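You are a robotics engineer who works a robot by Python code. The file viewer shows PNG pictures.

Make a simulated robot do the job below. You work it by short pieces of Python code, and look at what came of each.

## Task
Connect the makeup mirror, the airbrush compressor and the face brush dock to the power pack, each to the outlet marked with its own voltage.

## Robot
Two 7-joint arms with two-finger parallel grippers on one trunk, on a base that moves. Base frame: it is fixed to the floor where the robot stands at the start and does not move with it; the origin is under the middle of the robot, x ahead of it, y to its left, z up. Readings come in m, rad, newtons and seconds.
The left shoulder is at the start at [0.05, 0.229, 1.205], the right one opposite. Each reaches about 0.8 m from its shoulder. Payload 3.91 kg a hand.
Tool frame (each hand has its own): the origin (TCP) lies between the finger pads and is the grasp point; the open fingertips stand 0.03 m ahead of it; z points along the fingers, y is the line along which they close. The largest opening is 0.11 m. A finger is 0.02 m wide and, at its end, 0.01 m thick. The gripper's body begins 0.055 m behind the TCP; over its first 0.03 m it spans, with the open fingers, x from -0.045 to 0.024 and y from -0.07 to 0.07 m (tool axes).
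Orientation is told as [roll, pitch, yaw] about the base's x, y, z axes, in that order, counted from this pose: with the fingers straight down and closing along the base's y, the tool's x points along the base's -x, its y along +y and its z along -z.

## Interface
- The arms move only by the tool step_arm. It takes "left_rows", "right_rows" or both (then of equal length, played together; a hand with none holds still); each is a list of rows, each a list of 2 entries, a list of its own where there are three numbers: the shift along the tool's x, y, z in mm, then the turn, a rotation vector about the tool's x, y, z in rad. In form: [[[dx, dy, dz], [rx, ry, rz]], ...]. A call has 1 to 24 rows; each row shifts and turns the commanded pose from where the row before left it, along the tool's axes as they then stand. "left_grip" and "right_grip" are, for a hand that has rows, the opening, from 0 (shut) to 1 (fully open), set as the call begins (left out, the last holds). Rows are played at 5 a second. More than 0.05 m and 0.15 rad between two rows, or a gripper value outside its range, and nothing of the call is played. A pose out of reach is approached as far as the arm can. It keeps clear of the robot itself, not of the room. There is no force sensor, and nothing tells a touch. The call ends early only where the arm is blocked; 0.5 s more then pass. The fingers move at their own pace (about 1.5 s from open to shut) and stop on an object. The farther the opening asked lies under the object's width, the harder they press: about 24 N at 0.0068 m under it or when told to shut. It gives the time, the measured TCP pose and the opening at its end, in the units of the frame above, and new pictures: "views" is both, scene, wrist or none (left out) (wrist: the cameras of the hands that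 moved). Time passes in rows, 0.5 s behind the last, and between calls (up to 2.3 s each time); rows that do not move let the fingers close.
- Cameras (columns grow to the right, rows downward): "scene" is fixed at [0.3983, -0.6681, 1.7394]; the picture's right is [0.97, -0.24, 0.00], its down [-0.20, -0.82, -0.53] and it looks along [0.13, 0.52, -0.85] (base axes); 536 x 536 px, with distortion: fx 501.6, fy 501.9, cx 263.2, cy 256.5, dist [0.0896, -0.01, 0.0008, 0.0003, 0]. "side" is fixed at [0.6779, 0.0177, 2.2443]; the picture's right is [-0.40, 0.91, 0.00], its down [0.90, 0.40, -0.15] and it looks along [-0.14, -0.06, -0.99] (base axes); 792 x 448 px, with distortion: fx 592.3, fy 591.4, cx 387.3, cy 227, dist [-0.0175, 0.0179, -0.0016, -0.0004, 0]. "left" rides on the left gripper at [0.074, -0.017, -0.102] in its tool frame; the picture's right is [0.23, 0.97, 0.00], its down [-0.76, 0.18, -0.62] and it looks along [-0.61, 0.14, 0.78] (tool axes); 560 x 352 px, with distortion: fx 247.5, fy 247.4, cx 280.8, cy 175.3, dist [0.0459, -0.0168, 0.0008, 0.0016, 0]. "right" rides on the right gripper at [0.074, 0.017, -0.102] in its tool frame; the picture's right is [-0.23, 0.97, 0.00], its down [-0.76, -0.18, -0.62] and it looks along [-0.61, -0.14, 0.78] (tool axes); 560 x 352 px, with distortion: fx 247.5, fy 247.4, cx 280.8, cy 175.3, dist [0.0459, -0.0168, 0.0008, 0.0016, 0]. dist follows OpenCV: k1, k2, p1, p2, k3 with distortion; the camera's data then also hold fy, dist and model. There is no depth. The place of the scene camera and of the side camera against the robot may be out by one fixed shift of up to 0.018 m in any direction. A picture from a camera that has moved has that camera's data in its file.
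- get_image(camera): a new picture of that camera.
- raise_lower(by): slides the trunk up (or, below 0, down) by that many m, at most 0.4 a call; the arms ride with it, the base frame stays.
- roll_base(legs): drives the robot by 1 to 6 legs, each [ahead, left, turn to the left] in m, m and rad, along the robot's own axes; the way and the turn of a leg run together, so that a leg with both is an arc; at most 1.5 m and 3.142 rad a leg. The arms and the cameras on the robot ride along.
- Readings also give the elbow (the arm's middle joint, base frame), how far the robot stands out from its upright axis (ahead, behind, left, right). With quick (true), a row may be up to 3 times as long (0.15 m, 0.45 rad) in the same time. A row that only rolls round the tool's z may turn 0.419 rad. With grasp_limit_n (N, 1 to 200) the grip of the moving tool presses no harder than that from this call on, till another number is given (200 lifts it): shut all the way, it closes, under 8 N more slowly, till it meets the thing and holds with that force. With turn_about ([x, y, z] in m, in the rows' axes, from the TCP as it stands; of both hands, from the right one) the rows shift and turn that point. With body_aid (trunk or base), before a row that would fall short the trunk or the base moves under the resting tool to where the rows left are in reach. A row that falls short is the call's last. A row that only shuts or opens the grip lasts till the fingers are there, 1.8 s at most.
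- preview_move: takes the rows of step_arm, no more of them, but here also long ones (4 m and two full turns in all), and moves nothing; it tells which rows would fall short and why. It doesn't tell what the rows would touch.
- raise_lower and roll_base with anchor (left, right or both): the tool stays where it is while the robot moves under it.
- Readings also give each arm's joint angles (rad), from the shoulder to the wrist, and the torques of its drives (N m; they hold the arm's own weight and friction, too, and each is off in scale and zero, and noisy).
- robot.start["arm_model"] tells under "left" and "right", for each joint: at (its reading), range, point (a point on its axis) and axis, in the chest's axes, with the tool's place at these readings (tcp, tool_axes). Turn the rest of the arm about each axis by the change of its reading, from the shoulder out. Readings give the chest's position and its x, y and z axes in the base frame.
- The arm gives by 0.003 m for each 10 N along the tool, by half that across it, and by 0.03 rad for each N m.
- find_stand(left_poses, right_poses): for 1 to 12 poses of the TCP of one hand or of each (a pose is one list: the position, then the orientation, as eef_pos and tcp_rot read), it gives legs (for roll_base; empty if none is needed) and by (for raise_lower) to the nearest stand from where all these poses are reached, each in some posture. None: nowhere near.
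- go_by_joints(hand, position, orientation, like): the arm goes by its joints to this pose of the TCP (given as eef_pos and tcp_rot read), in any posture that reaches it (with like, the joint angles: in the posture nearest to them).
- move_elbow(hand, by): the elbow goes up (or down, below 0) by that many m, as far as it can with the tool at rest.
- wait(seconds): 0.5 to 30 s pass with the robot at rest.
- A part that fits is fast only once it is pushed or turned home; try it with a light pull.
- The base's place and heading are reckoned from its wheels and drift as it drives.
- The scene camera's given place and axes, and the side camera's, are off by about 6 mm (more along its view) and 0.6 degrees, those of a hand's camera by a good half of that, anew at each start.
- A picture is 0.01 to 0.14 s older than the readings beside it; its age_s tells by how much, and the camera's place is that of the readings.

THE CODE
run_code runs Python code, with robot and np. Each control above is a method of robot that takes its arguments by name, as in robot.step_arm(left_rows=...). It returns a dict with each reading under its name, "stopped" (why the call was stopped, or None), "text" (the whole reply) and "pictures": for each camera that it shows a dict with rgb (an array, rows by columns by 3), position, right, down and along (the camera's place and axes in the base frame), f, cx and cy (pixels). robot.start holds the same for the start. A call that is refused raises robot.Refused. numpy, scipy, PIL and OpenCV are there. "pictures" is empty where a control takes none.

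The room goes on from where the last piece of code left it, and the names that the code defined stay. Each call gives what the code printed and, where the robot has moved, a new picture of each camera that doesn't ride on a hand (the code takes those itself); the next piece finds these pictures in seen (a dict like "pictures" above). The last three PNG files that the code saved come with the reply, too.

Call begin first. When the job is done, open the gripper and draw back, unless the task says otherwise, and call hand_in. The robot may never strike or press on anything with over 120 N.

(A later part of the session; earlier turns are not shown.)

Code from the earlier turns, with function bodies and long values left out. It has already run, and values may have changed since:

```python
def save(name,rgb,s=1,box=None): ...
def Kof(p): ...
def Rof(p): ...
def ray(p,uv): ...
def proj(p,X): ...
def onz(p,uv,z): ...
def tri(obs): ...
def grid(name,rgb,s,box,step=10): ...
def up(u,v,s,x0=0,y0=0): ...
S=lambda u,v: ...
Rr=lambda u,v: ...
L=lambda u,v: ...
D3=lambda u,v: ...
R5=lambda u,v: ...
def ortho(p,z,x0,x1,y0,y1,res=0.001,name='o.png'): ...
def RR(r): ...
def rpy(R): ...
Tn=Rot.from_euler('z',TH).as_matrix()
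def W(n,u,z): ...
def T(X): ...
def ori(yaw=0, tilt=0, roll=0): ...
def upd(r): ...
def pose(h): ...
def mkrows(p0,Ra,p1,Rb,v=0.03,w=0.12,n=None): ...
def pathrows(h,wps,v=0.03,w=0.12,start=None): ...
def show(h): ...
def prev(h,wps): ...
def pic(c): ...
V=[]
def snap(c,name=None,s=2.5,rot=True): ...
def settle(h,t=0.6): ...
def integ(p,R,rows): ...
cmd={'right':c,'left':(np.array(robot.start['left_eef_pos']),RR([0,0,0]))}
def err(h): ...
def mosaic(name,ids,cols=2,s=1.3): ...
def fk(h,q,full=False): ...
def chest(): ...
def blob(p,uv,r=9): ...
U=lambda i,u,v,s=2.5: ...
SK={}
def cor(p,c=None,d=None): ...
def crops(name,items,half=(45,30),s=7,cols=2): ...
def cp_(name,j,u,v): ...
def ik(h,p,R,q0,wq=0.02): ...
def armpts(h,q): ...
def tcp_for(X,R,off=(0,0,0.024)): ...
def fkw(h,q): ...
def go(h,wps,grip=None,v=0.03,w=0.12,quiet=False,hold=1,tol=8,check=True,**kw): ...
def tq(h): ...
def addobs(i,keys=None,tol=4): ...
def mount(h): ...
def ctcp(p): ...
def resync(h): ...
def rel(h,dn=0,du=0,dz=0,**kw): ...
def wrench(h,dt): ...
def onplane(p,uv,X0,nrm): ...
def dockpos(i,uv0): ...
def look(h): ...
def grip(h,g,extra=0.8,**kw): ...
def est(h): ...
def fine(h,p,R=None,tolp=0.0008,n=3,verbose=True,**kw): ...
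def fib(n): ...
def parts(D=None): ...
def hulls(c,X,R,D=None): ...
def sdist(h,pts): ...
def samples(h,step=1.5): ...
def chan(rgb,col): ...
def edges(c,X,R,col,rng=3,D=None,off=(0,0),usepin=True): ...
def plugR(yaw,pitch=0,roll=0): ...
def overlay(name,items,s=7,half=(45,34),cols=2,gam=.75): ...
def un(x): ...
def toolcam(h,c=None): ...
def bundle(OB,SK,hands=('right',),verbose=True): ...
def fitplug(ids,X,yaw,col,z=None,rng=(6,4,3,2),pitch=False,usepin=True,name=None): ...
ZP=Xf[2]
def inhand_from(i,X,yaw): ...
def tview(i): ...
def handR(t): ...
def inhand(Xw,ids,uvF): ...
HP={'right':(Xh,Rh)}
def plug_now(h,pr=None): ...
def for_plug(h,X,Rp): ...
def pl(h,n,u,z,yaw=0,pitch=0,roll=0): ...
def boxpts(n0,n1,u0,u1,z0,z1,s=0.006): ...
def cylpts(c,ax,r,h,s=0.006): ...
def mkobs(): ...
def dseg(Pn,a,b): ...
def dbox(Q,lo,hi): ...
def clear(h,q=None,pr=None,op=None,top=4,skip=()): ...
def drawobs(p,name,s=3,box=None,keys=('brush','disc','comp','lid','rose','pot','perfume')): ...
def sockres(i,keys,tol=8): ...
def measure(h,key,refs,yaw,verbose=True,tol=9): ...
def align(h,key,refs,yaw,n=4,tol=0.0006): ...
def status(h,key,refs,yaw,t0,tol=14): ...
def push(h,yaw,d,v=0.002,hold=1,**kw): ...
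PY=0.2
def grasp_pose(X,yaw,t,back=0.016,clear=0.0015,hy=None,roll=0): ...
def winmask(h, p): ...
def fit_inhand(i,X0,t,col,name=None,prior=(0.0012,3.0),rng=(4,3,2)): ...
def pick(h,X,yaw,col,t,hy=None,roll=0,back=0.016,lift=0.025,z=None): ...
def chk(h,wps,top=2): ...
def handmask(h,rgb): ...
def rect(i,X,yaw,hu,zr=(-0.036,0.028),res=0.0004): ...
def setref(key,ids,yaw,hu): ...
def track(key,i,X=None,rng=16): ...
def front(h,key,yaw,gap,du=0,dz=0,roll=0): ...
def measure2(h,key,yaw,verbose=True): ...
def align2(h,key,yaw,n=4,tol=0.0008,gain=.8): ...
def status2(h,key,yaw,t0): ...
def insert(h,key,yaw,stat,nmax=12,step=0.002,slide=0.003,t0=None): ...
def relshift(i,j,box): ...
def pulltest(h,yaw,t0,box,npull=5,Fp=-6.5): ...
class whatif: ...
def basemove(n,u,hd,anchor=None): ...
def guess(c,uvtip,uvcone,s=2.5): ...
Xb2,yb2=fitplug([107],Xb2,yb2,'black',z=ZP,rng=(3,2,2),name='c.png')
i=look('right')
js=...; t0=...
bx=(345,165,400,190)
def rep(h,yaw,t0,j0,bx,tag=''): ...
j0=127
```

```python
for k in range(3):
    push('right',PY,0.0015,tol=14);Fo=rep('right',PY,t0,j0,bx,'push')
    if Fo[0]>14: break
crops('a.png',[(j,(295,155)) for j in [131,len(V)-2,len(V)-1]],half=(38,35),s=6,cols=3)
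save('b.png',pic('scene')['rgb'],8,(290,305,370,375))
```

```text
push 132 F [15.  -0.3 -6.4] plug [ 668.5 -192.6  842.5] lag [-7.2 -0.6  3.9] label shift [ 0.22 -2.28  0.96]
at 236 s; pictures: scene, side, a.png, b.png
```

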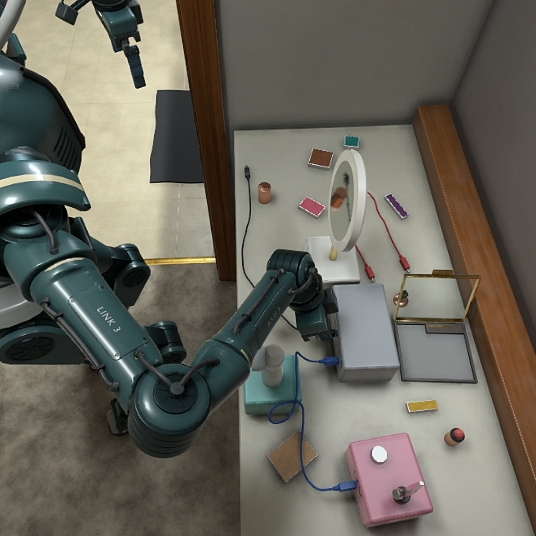

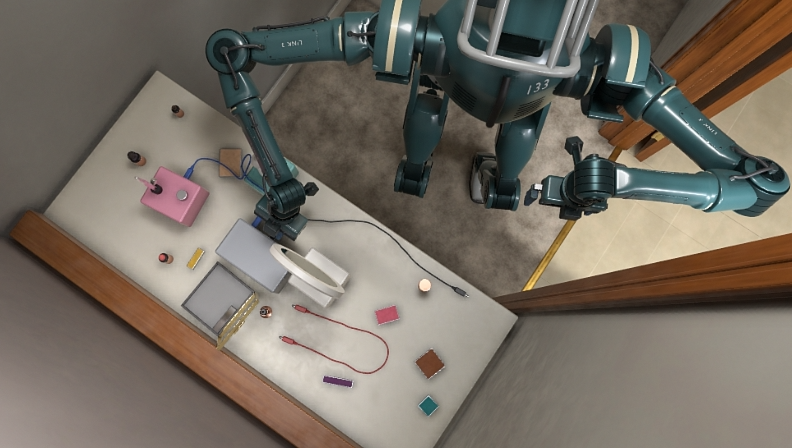

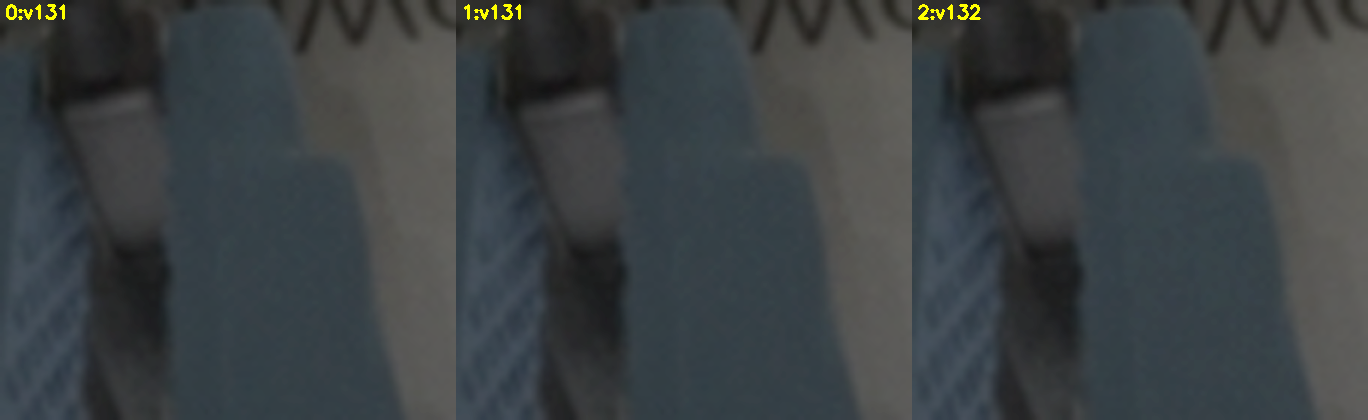

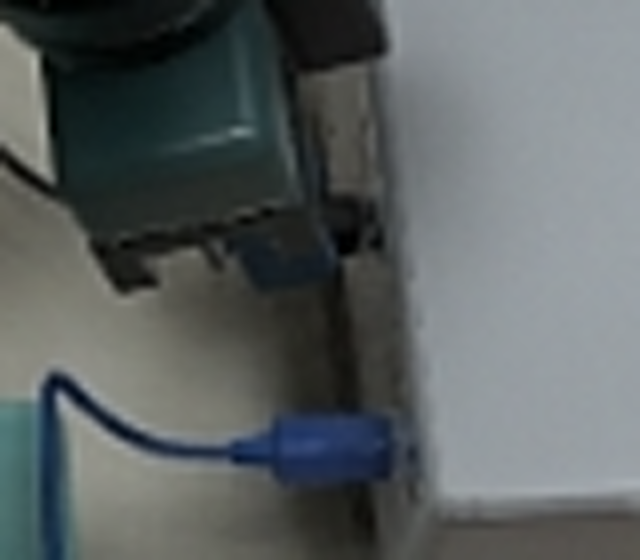

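```python
j0=132
push('right',PY,-0.006,tol=14);rep('right',PY,t0,j0,bx,'ease')
rel('right',dz=0.0045,quiet=True,tol=12);rep('right',PY,t0,j0,bx,'up')
for k in range(5):
    push('right',PY,-0.002,tol=12);rep('right',PY,t0,j0,bx,'pull')
    if relshift(j0,len(V)-1,bx)[1]>1.2: break
save('b.png',pic('scene')['rgb'],8,(290,305,370,375))
```

```text
ease 133 F [-2.6  1.9 -1.7] plug [ 668.2 -192.5  842.5] lag [-1.7 -0.8  3.5] label shift [0.03 0.18 0.99]
up 134 F [-3.3  2.3  4.1] plug [ 668.3 -193.1  843.1] lag [-1.4 -0.8 -0.7] label shift [0.07 0.   0.99]
pull 135 F [-5.9  2.1  5.9] plug [ 667.8 -192.7  842.7] lag [ 0.8 -0.8 -0.8] label shift [0.   0.27 0.98]
pull 136 F [-6.8  0.6  3.6] plug [ 665.8 -191.8  841.6] lag [ 1.2 -0.4 -1.7] label shift [0.1  0.73 0.97]
pull 137 F [-7.3  0.9  3.9] plug [ 664.3 -191.6  842.6] lag [ 0.6  0.5 -1.6] label shift [0.1  0.95 0.97]
pull 138 F [-6.2  1.6  4.6] plug [ 662.6 -192.   843.2] lag [1.4 0.1 0.3] label shift [0.18 0.53 0.95]
pull 139 F [-7.5  0.6  4. ] plug [ 659.9 -192.2  842.7] lag [ 0.6 -0.6 -1.5] label shift [0.11 0.84 0.97]
at 241 s; pictures: scene, side, b.png
```

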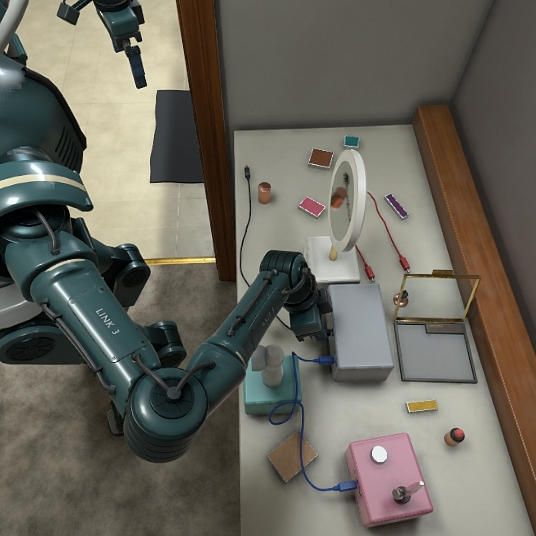

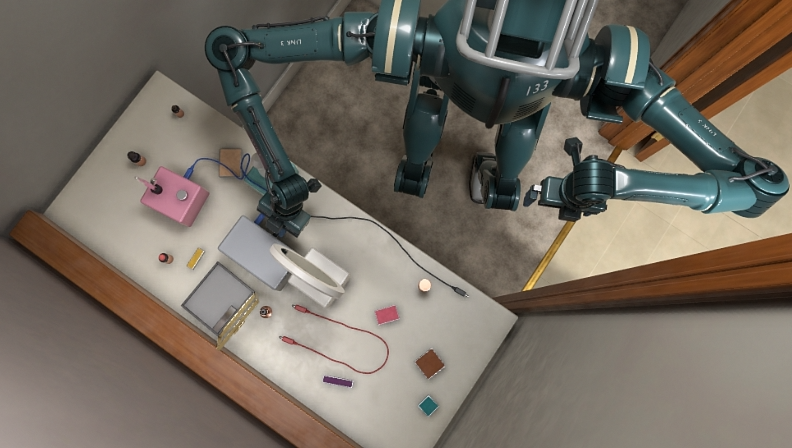

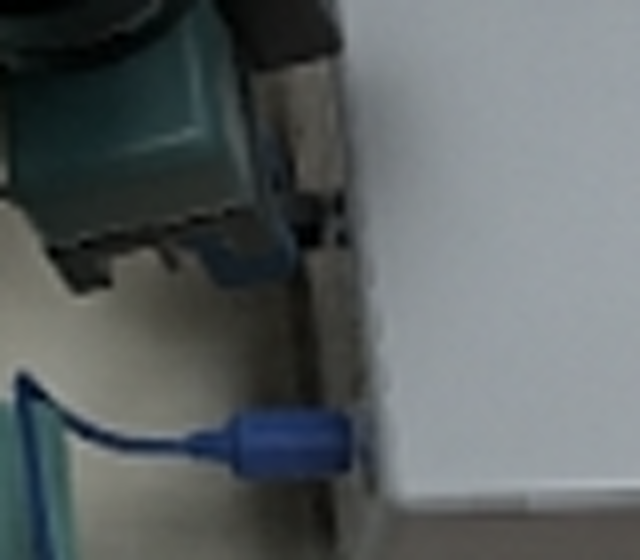

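```python
def presshome(h,yaw,t0,j0,bx,down=0.004,pre=0.004,Fmax=11.5,n=6):
    rel(h,dz=-down,quiet=True,tol=12);push(h,yaw,pre,tol=14)
    for k in range(n):
        push(h,yaw,0.0015,tol=14);Fo=rep(h,yaw,t0,j0,bx,'push')
        if Fo[0]>Fmax: break
def neutral(h,yaw,t0,j0,bx):
    e=err(h)[0];a=(plugR(yaw).T@Tn@e)
    push(h,yaw,(a[0]+2.0)/1000,tol=14);rel(h,dz=(a[2]-0.5)/1000,quiet=True,tol=12);rep(h,yaw,t0,j0,bx,'neutral')
presshome('right',PY,t0,j0,bx,down=0.0048);neutral('right',PY,t0,j0,bx)
grip('right',0.28,extra=0.5);j3=look('right')
crops('a.png',[(j,(290,155)) for j in [132,j3-1,j3]],half=(38,40),s=6,cols=3)
resync('right');p,R=cmd['right']
wps=[(p+W(-0.006,0.002,0.028),None),(W(0.58,-0.13,0.93),ori(0,20))];chk('right',wps)
go('right',wps[:1],v=0.008,quiet=True);go('right',wps[1:],v=0.02,grip=0.8,hold=3)
i=look('right');save('b.png',V[i]['rgb'],2.5);sockres(i,['p5','mir']);i_m2=i
```

```text
push 140 F [ 4.5 -2.  -4.7] plug [ 660.1 -192.2  842.8] lag [-4.8 -0.7  3.3] label shift [0.13 1.   0.97]
push 141 F [ 8.4 -2.8 -6.6] plug [ 660.4 -192.5  842.2] lag [-5.9 -0.6  3.3] label shift [0.22 0.72 0.96]
push 142 F [12.  -2.  -7.3] plug [ 661.  -191.3  843. ] lag [-6.7  1.3  3.9] label shift [0.19 0.58 0.96]
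neutral 143 F [ 1.5  0.1 -1.1] plug [ 660.8 -191.1  842.1] lag [-2.1  1.3  0.4] label shift [0.21 0.56 0.95]
grip 0.28 t 245.8 0.0311 -> 0.0311
[ 0.628 -0.185  0.896] ikerr 0.000 [(17, 'fing', 'pack'), (33, 'motor', 'disc')] [ 1.4  1.4 -1.6  2.1  1.  -1.3  1.1]
[ 0.58 -0.13  0.93] ikerr 0.000 [(33, 'fing', 'mirbase'), (34, 'fing', 'pack')] [ 1.4  1.4 -1.6  2.2  1.1 -1.4  1.3]
right T [ 0.5838 -0.1303  0.9292] yaw 0.1 tilt 20.4 roll -0.2 open 0.0878 elbowT [ 0.4091 -0.4091  1.1471] q [ 1.4   1.42 -1.57  2.24  1.09 -1.36  1.33] chest z 1.1562 t 249.2
p5 px [286.0034 136.0558] res [ 0.5 -3. ] d on z [-4.2  1.3  0. ] d on face [ 0.   0.8 -3.5] dia 6.0
mir px [395.4922  85.1903] res [ 1.7 -0.7] d on z [-0.3  1.1  0. ] d on face [ 0.   1.3 -0.4] dia 7.7
at 249 s; pictures: scene, side, a.png, b.png
```

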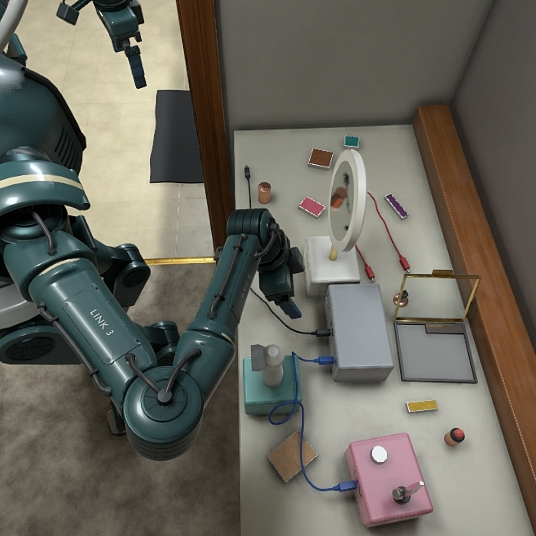

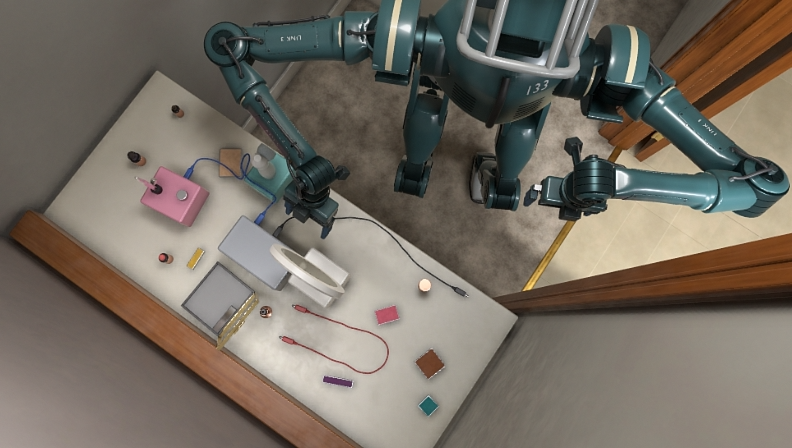

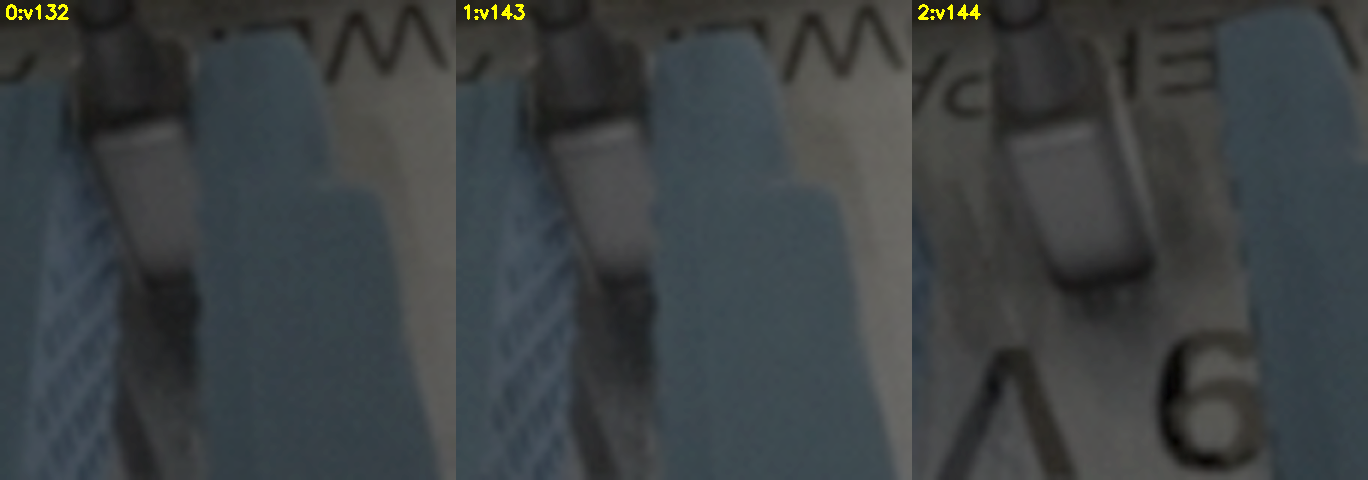

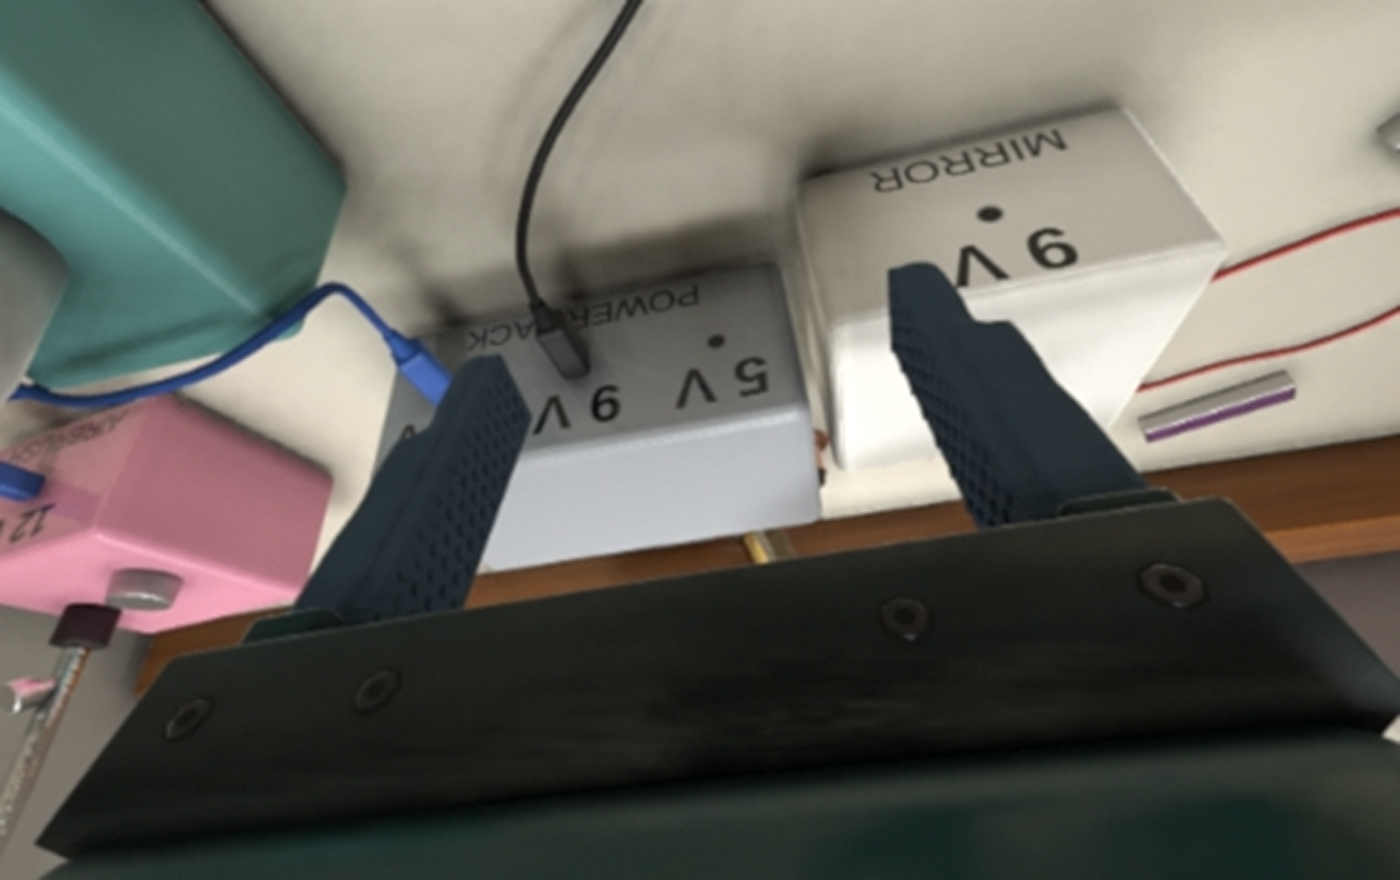

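```python
for k in('p5','p9','p12'):SK[k]=SK[k]+W(-0.0042,0.0008,0)
SK['mir']=SK['mir']+W(-0.0003,0.0011,0);OBS=mkobs()
sd=pic('side');a=onz(sd,(464,294),0.80);b=onz(sd,(489,312),0.80);print(T(a),T(b),T(Xb2))
Xg=Xb2+(a-b)+W(0,-0.003,0);print(T(Xg))
for t in(12,16,20):print(t,clear('right',pr=grasp_pose(Xg,88,t),op=.035))
pg,Rg=grasp_pose(Xg,88,15)
wps=[(W(0.54,-0.02,0.95),ori(45,18)),(W(0.52,0.15,0.95),Rg),(pg+[0,0,0.06],Rg)];chk('right',wps)
go('right',wps,grip=0.33,hold=3);i=look('right');save('a.png',V[i]['rgb'],2.5);Xa,ya=fitplug([i],Xg,88,'black',z=ZP,rng=(7,5,3,2),name='b.png')
```

```text
[0.5148 0.268  0.8   ] [0.5167 0.3418 0.8   ] [0.5159 0.3514 0.8065]
[0.514  0.2746 0.8065]
12 [(44, 'fing', 'rose'), (45, 'body', 'rose'), (49, 'carr', 'rose'), (69, 'cam', 'rose')]
16 [(41, 'body', 'rose'), (41, 'fing', 'rose'), (45, 'carr', 'rose'), (64, 'motor', 'rose')]
20 [(36, 'body', 'rose'), (37, 'fing', 'rose'), (40, 'carr', 'rose'), (59, 'motor', 'rose')]
[ 0.54 -0.02  0.95] ikerr 0.000 [(53, 'fing', 'mirbase'), (54, 'fing', 'mirbase')] [ 1.5  1.2 -1.5  2.3  1.3 -1.3  0.8]
[0.52 0.15 0.95] ikerr 0.000 [(62, 'fing', 'disc'), (62, 'fing', 'mirbase')] [ 1.5  0.6 -1.5  1.9  1.5 -1.3  0.1]
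[0.513 0.251 0.894] ikerr 0.000 [(43, 'fing', 'rose'), (55, 'fing', 'rose')] [ 1.4  0.3 -1.6  1.5  1.4 -1.2  0.1]
right T [0.511  0.2521 0.8918] yaw 87.8 tilt 14.8 roll -0.3 open 0.0361 elbowT [ 0.5223 -0.0955  1.1149] q [ 1.44  0.28 -1.65  1.51  1.4  -1.2   0.16] chest z 1.1555 t 253.5
plug [0.5129 0.2731 0.8065] yaw 96.7 pitch 0.0 rms 0.90 n 44
at 254 s; pictures: scene, side, a.png, b.png
```

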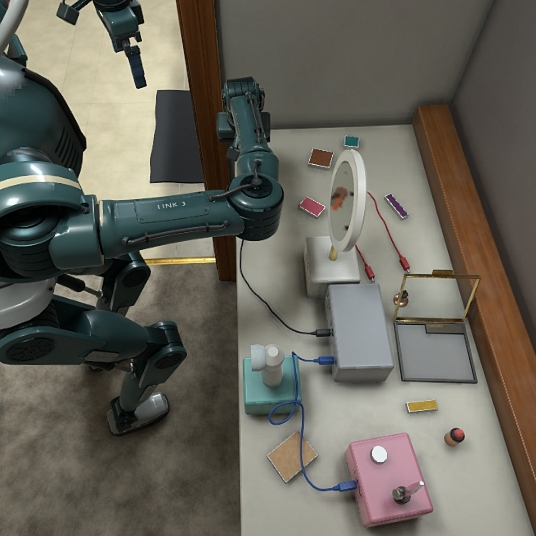

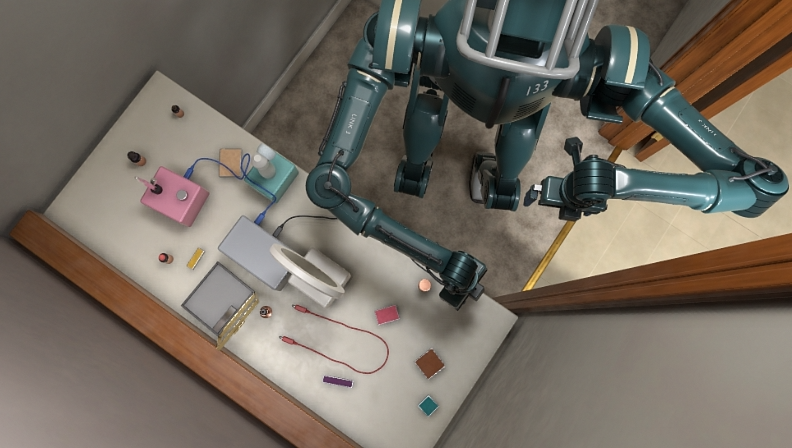

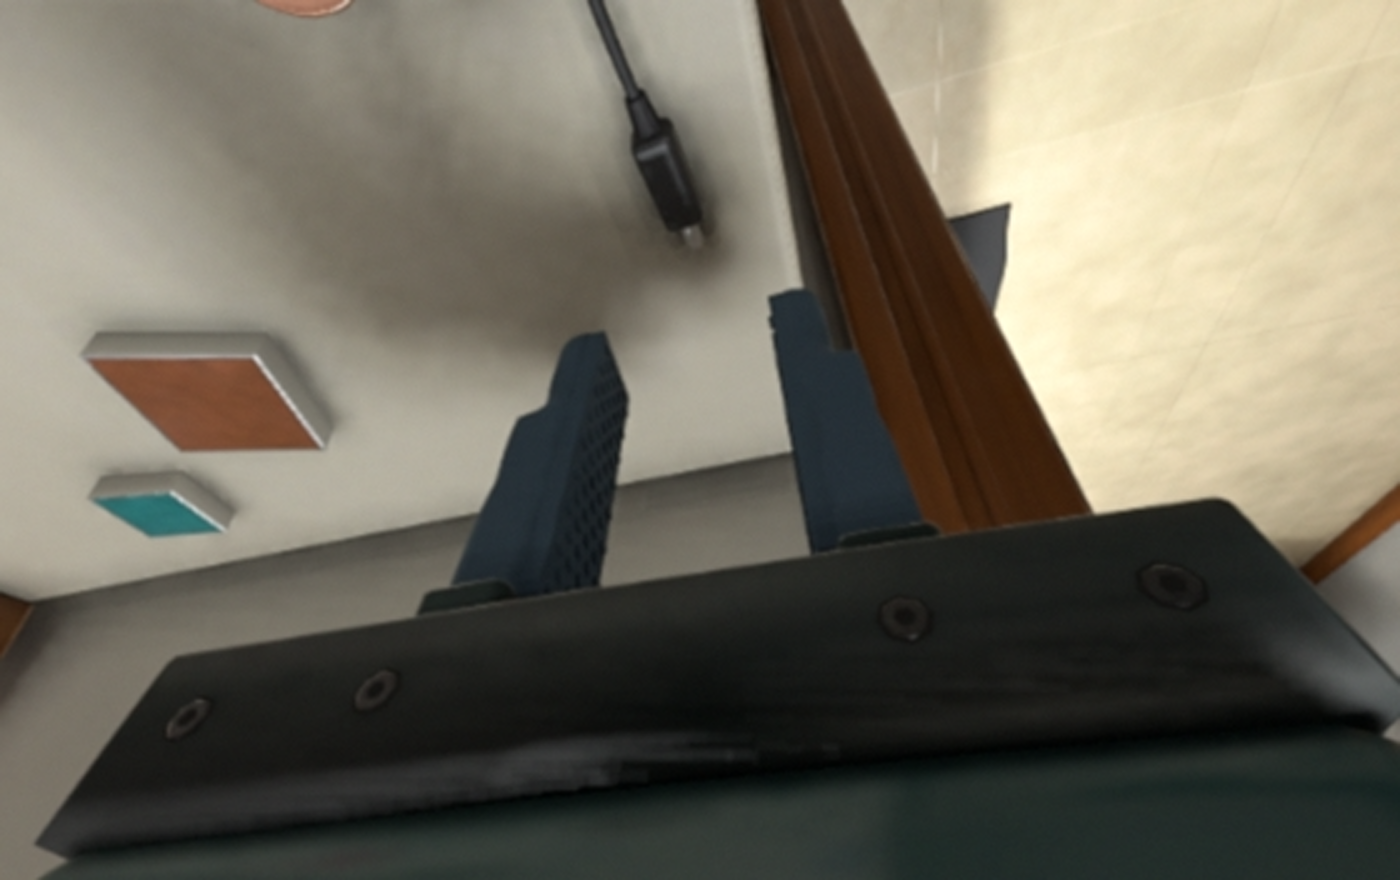

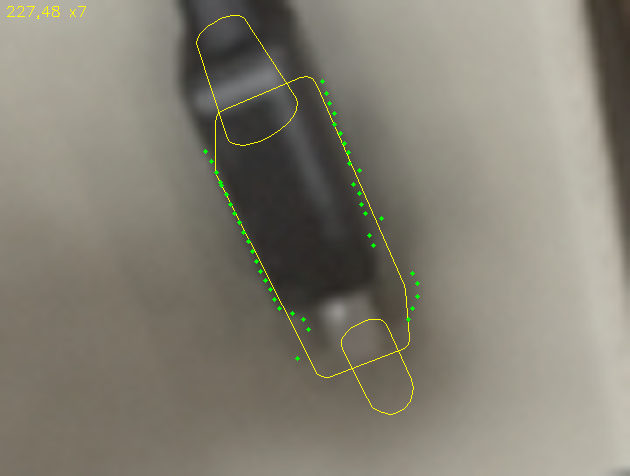

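```python
i=len(V)-1
Xg,yg=guess(cor(V[i]),(695,240),(636,95));Xa,ya=fitplug([i],Xg,yg,'black',z=ZP,rng=(3,2,2),name='b.png',usepin=False)
pg,Rg=grasp_pose(Xa,ya,15);print(clear('right',pr=(pg,Rg),op=.035))
go('right',[(pg+[0,0,0.035],Rg)],hold=3);i2=look('right');Xa2,ya2=fitplug([i2],Xa,ya,'black',z=ZP,rng=(3,2,2),name='c.png',usepin=False)
```

```text
len 0.04438323073084971
plug [0.5145 0.2646 0.8065] yaw 94.0 pitch 0.0 rms 0.29 n 61
[(35, 'fing', 'rose'), (39, 'body', 'rose'), (42, 'carr', 'rose'), (60, 'motor', 'rose')]
right T [0.5164 0.2415 0.868 ] yaw 94.0 tilt 14.8 roll -0.3 open 0.0361 elbowT [ 0.5201 -0.1052  1.1012] q [ 1.4   0.31 -1.66  1.5   1.4  -1.16  0.02] chest z 1.1556 t 254.4
plug [0.5149 0.2647 0.8065] yaw 94.2 pitch 0.0 rms 0.35 n 60
at 254 s; pictures: scene, side, b.png, c.png
```

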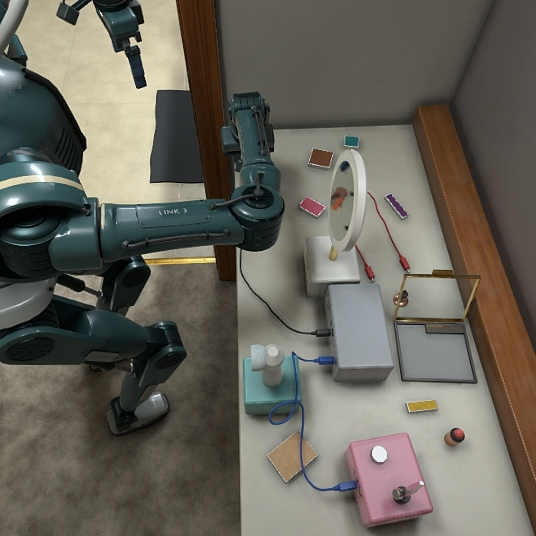

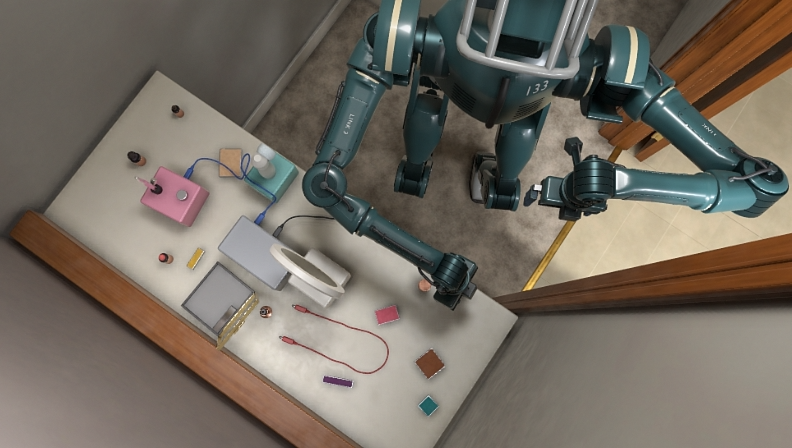

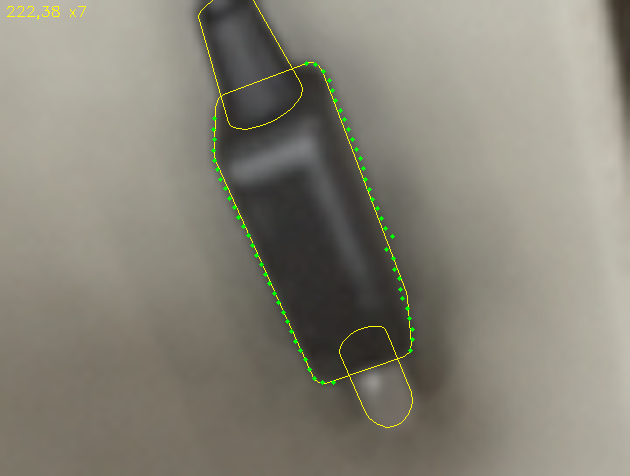

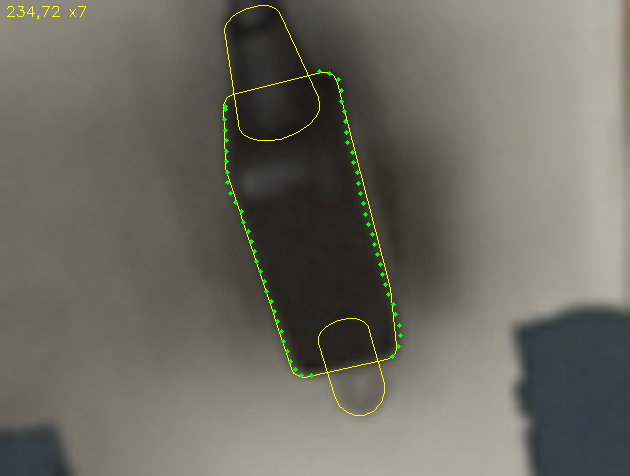

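```python
pick('right',(Xa+Xa2)/2,94,'black',16)
```

```text
fine 1 [0.1759 0.5637 0.7342] [0.0972 0.0147 0.2169]
plug [0.5142 0.2658 0.8065] yaw 94.6 pitch 0.0 rms 0.40 n 69
at grasp [-0.7091 -1.3796 -1.0276] [(34, 'fing', 'rose'), (37, 'body', 'rose')]
grip 0.0 t 258.2 0.0111 -> 0.0111
right T [0.516  0.2396 0.8581] yaw 94.2 tilt 16.0 roll -0.1 open 0.0111 elbowT [ 0.5209 -0.1069  1.0962] q [ 1.39  0.32 -1.68  1.51  1.4  -1.12  0.  ] chest z 1.152 t 260.8
in hand [-16.3   0.   32.3  16. ] -> [-15.4  -0.2  32.8  16.4] n 24
at 261 s; pictures: scene, side, b.png, a.png
```

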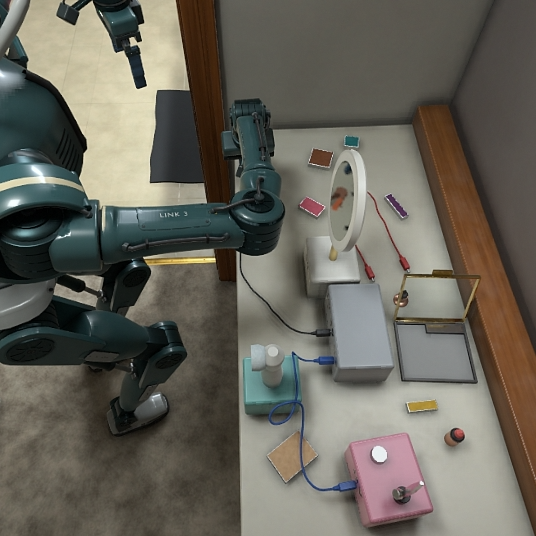

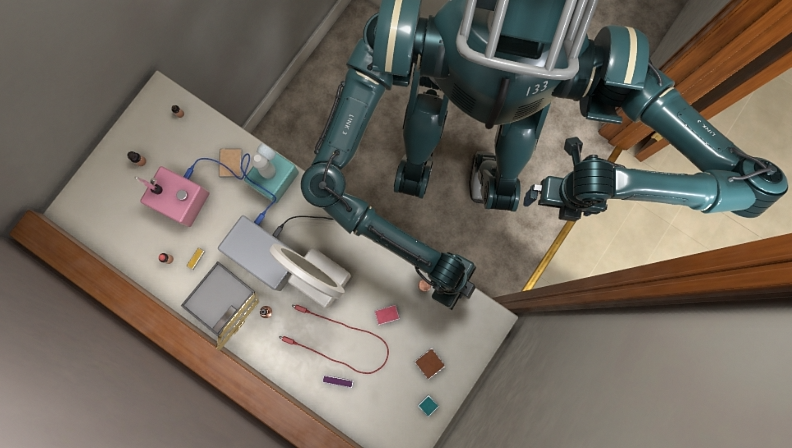

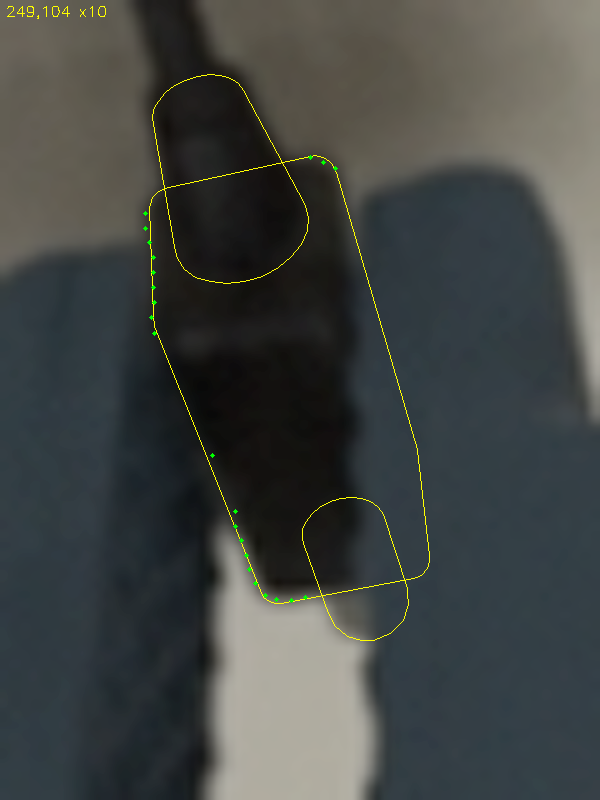

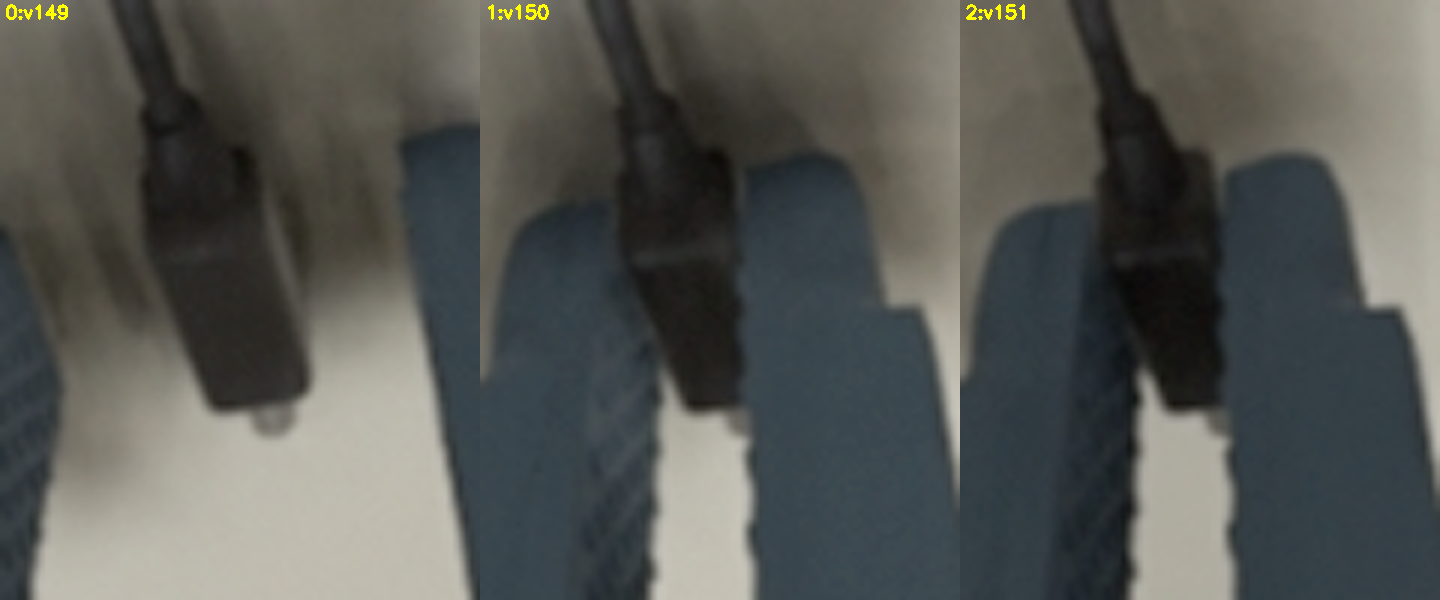

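```python
MY=0.4
wps=[pl('right',0.505,0.24,0.87,90),pl('right',0.50,0.13,0.885,75),pl('right',0.52,0.04,0.885,35),pl('right',0.57,0.0,0.87,5),front('right','mir',MY,0.03,du=-0.045,dz=0.012)];chk('right',wps+[front('right','mir',MY,0.0)],top=3)
go('right',wps,v=0.02,hold=3);i1=look('right');sockres(i1,['mir','p5']);save('a.png',V[i1]['rgb'],2.5);print(clear('right'))
c=cor(V[i_m2]);a_=[T(onz(c,up(u,v,2.5),0.804)) for u,v in[(815,176),(1110,106)]];print('bottom edge',a_,np.degrees(np.arctan2(-(a_[1]-a_[0])[0],(a_[1]-a_[0])[1])))
```

```text
[0.505 0.216 0.897] ikerr 0.000 [(39, 'fing', 'rose'), (72, 'upper', 'disc'), (73, 'upper', 'disc')] [ 1.5  0.4 -1.7  1.7  1.4 -1.2  0.2]
[0.494 0.107 0.912] ikerr 0.000 [(31, 'fing', 'rose'), (43, 'fing', 'rose'), (66, 'fing', 'rose')] [ 1.5  0.8 -1.7  2.1  1.3 -1.2  0.5]
[0.5   0.026 0.912] ikerr 0.000 [(70, 'upper', 'brush'), (71, 'upper', 'brush'), (81, 'fore', 'brush')] [ 1.4  1.  -1.7  2.3  1.1 -1.4  1.2]
[ 0.546 -0.002  0.897] ikerr 0.000 [(63, 'fing', 'mirbase'), (66, 'upper', 'brush'), (69, 'upper', 'brush')] [ 1.4  1.  -1.6  2.2  1.1 -1.5  1.6]
[ 0.575 -0.087  0.882] ikerr 0.000 [(36, 'fing', 'mirbase'), (45, 'fing', 'mirbase'), (51, 'motor', 'disc')] [ 1.4  1.2 -1.7  2.2  1.1 -1.3  1.4]
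[ 0.605 -0.041  0.87 ] ikerr 0.000 [(6, 'fing', 'mirbase'), (21, 'fing', 'mirbase'), (25, 'motor', 'disc')] [ 1.4  1.1 -1.7  2.   1.1 -1.3  1.5]
right T [ 0.5763 -0.0861  0.8835] yaw 0.4 tilt 16.6 roll -0.2 open 0.0111 elbowT [ 0.4484 -0.3715  1.1243] q [ 1.33  1.24 -1.62  2.17  1.06 -1.35  1.44] chest z 1.1539 t 267.0
mir px [349.7987 156.2033] res [0.5 1.4] d on z [1.8 0.4 0. ] d on face [0.  0.  1.4] dia 8.3
p5 not found [243.1114 196.5156]
[(36, 'fing', 'mirbase'), (51, 'motor', 'disc'), (64, 'fore', 'brush'), (68, 'wrist', 'disc')]
bottom edge [array([ 0.6306, -0.0884,  0.804 ]), array([0.6317, 0.0079, 0.804 ])] -0.6315701002539709
at 267 s; pictures: scene, side, a.png
```

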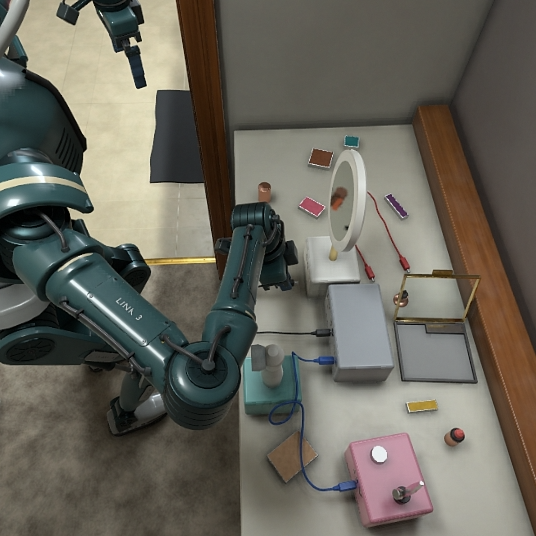

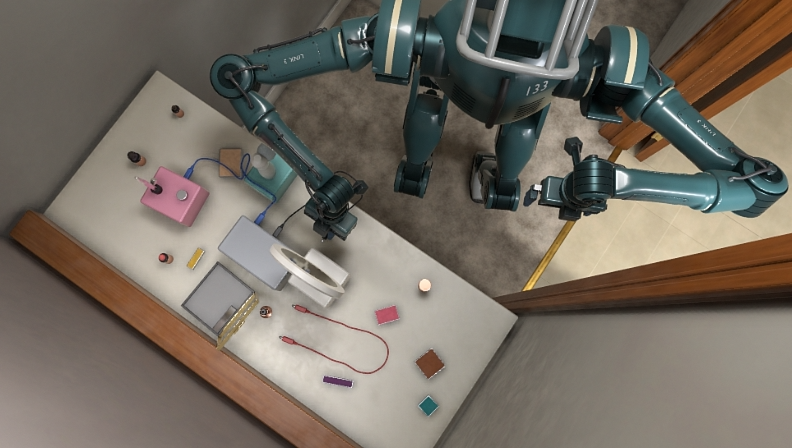

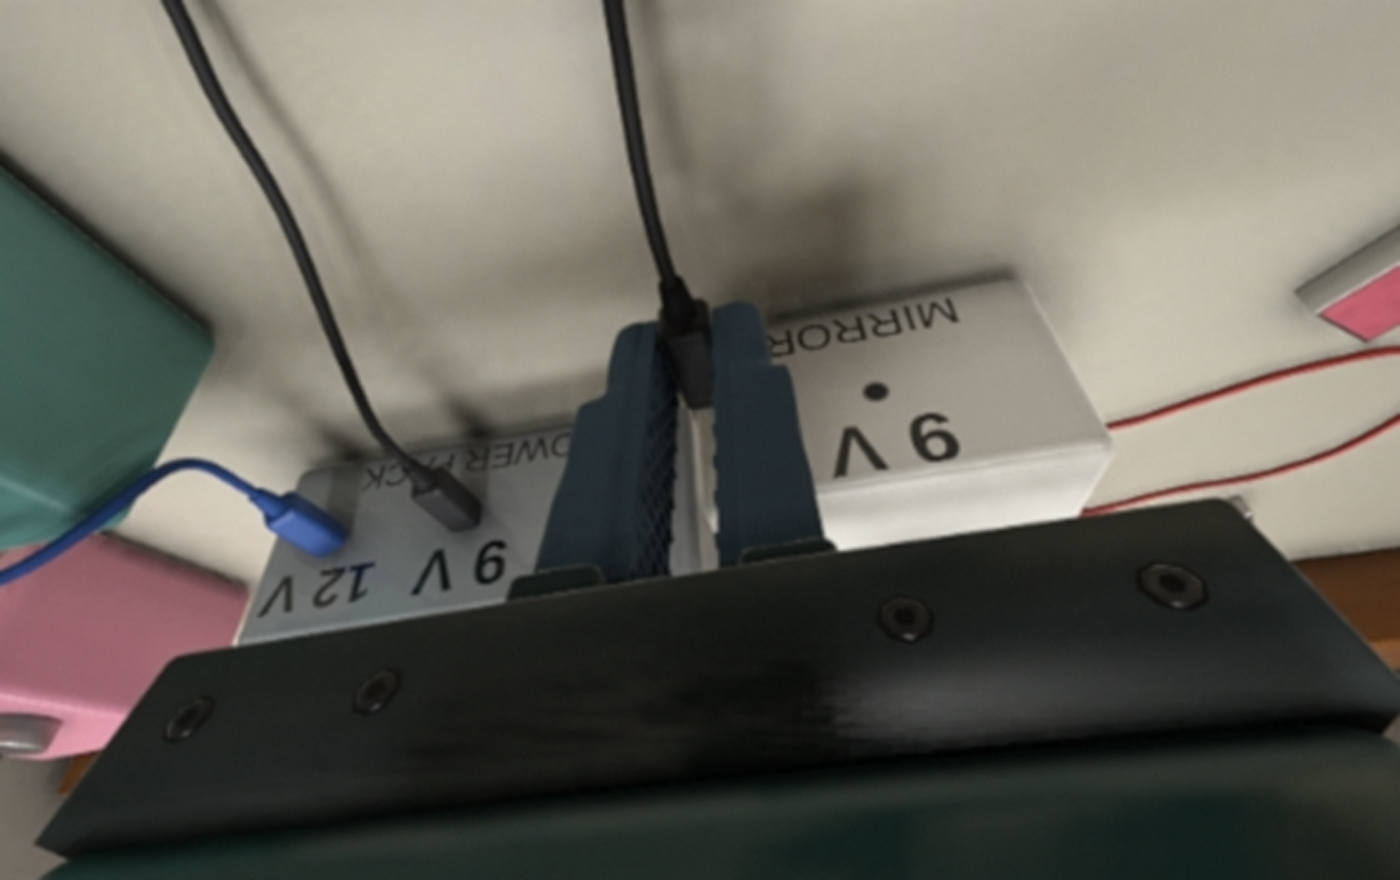

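```python
MY=0.0;ia=len(V)-1
go('right',[front('right','mir',MY,0.02,du=-0.04,dz=0.003)],v=0.01,hold=3,quiet=True);ib=look('right');sockres(ib,['mir'])
SK['mir']=SK['mir']+W(0.0005,0,0)
setref('mir',[ia,ib],MY,(-0.048,0.048))
go('right',[front('right','mir',MY,0.015)],v=0.008,hold=2,quiet=True)
align2('right','mir',MY);save('a.png',V[-1]['rgb'],2.5);print(clear('right'))
overlay('b.png',[(tview(len(V)-1),*HP['right'],proj(cor(V[-1]),SK['mir']))],s=10,half=(30,40))
```

```text
mir px [346.5898 157.7787] res [1.  0.3] d on z [0.5 0.6 0. ] d on face [-0.   0.6  0.4] dia 9.2
154 ncc 0.94 face [0.2 0.3] lat err u,z [ 0.7 -0.8] body gap 14.6 axis yaw -0.2 pitch 0.2
155 ncc 0.89 face [-0.2 -1. ] lat err u,z [-0.3 -0.8] body gap 14.8 axis yaw -0.2 pitch 0.1
156 ncc 0.92 face [-0.8 -0.9] lat err u,z [-0.3  0.4] body gap 14.6 axis yaw -0.2 pitch 0.1
[(20, 'fing', 'mirbase'), (39, 'motor', 'disc'), (51, 'wrist', 'disc'), (57, 'fore', 'brush')]
at 271 s; pictures: scene, side, a.png, b.png
```

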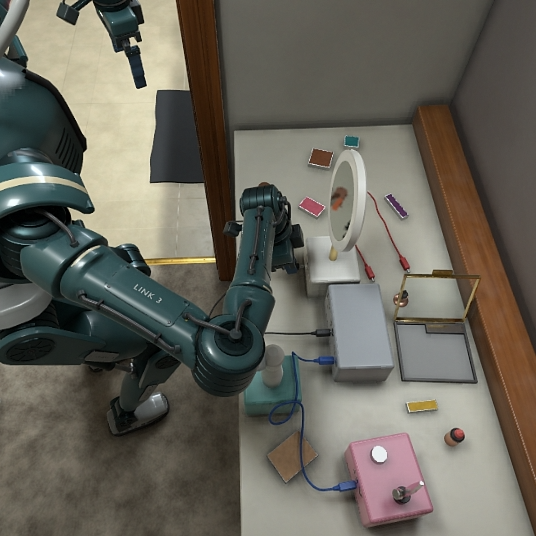

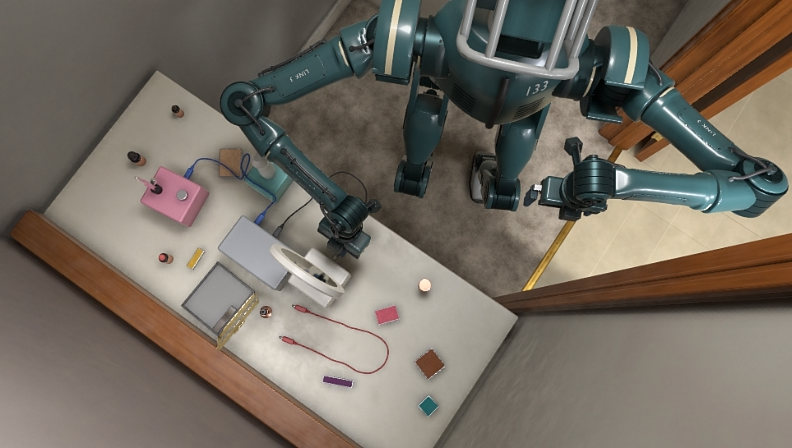

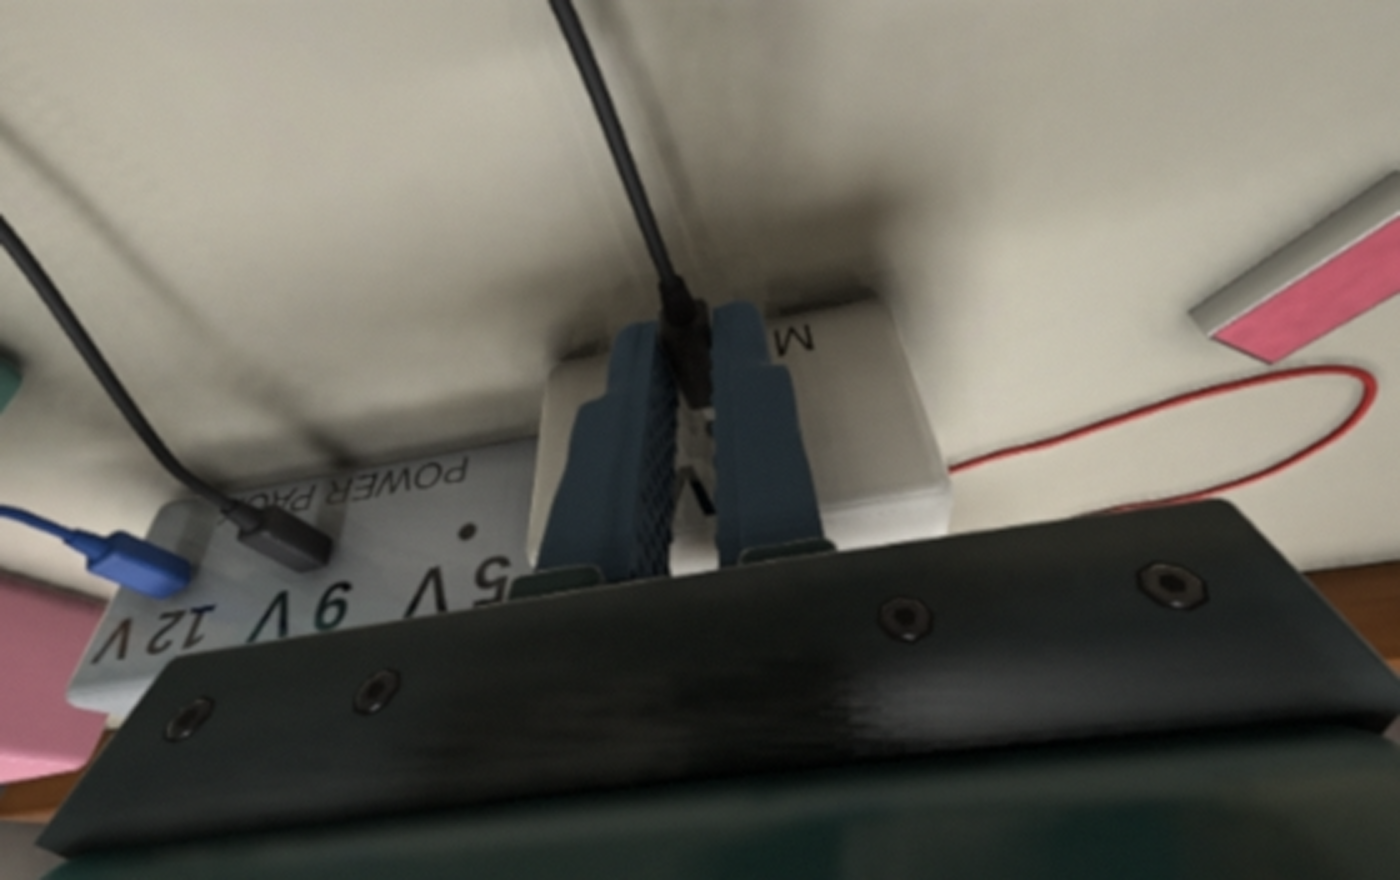

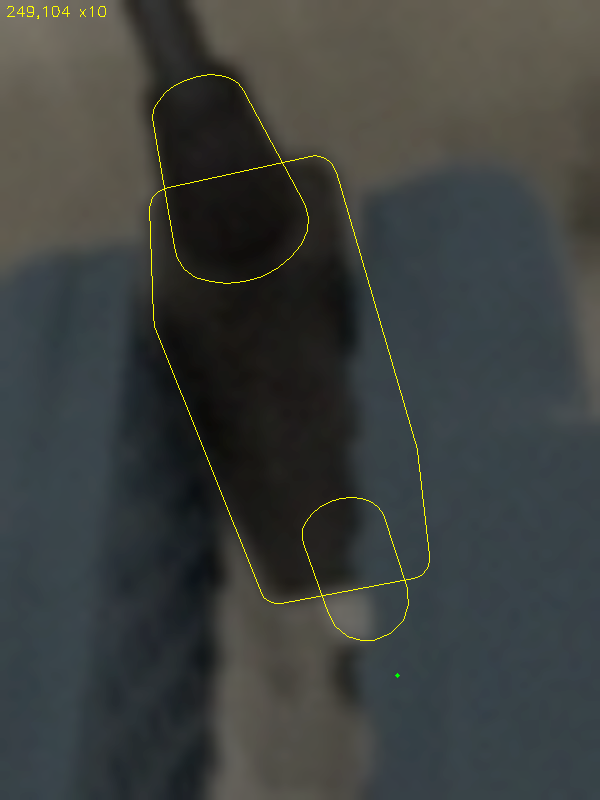

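```python
def start_in(h,yaw,stat,nmax=8):
    push(h,yaw,0.002);t0=tq(h)
    for k in range(nmax):
        push(h,yaw,0.002,tol=12);e,Fo,d=stat(t0)
        if Fo[0]>4.5 or e[0]<4.8: break
    return t0,e,Fo
t0,e,Fo=start_in('right',MY,lambda t0:status2('right','mir',MY,t0))
crops('a.png',[(j,(295,155)) for j in range(len(V)-3,len(V))],half=(38,35),s=6,cols=3)
```

```text
157 plug n -10.6 box shift [ 0.1 -0.2] rel [10.8 -0.7 -0. ] F [ 0.6  0.7 -1.2] lag [-0.  -0.4  0.7] ncc 0.93 [285.3 166.6]
158 plug n -9.2 box shift [0.8 0.1] rel [ 9.9 -0.1 -0.2] F [1.9 2.1 0.4] lag [-0.2 -0.8  0.1] ncc 0.93 [285.9 165.5]
159 plug n -9.7 box shift [-3.2  1.1] rel [6.5 0.7 1.2] F [2.7 2.5 2.3] lag [-1.9 -0.1 -0.5] ncc 0.86 [286.2 163.9]
160 plug n -6.3 box shift [-0.2  0.9] rel [6.1 0.2 0.9] F [ 5.4  3.2 -1.1] lag [-1.8  0.3  0.4] ncc 0.92 [285.2 163.3]
at 274 s; pictures: scene, side, a.png
```

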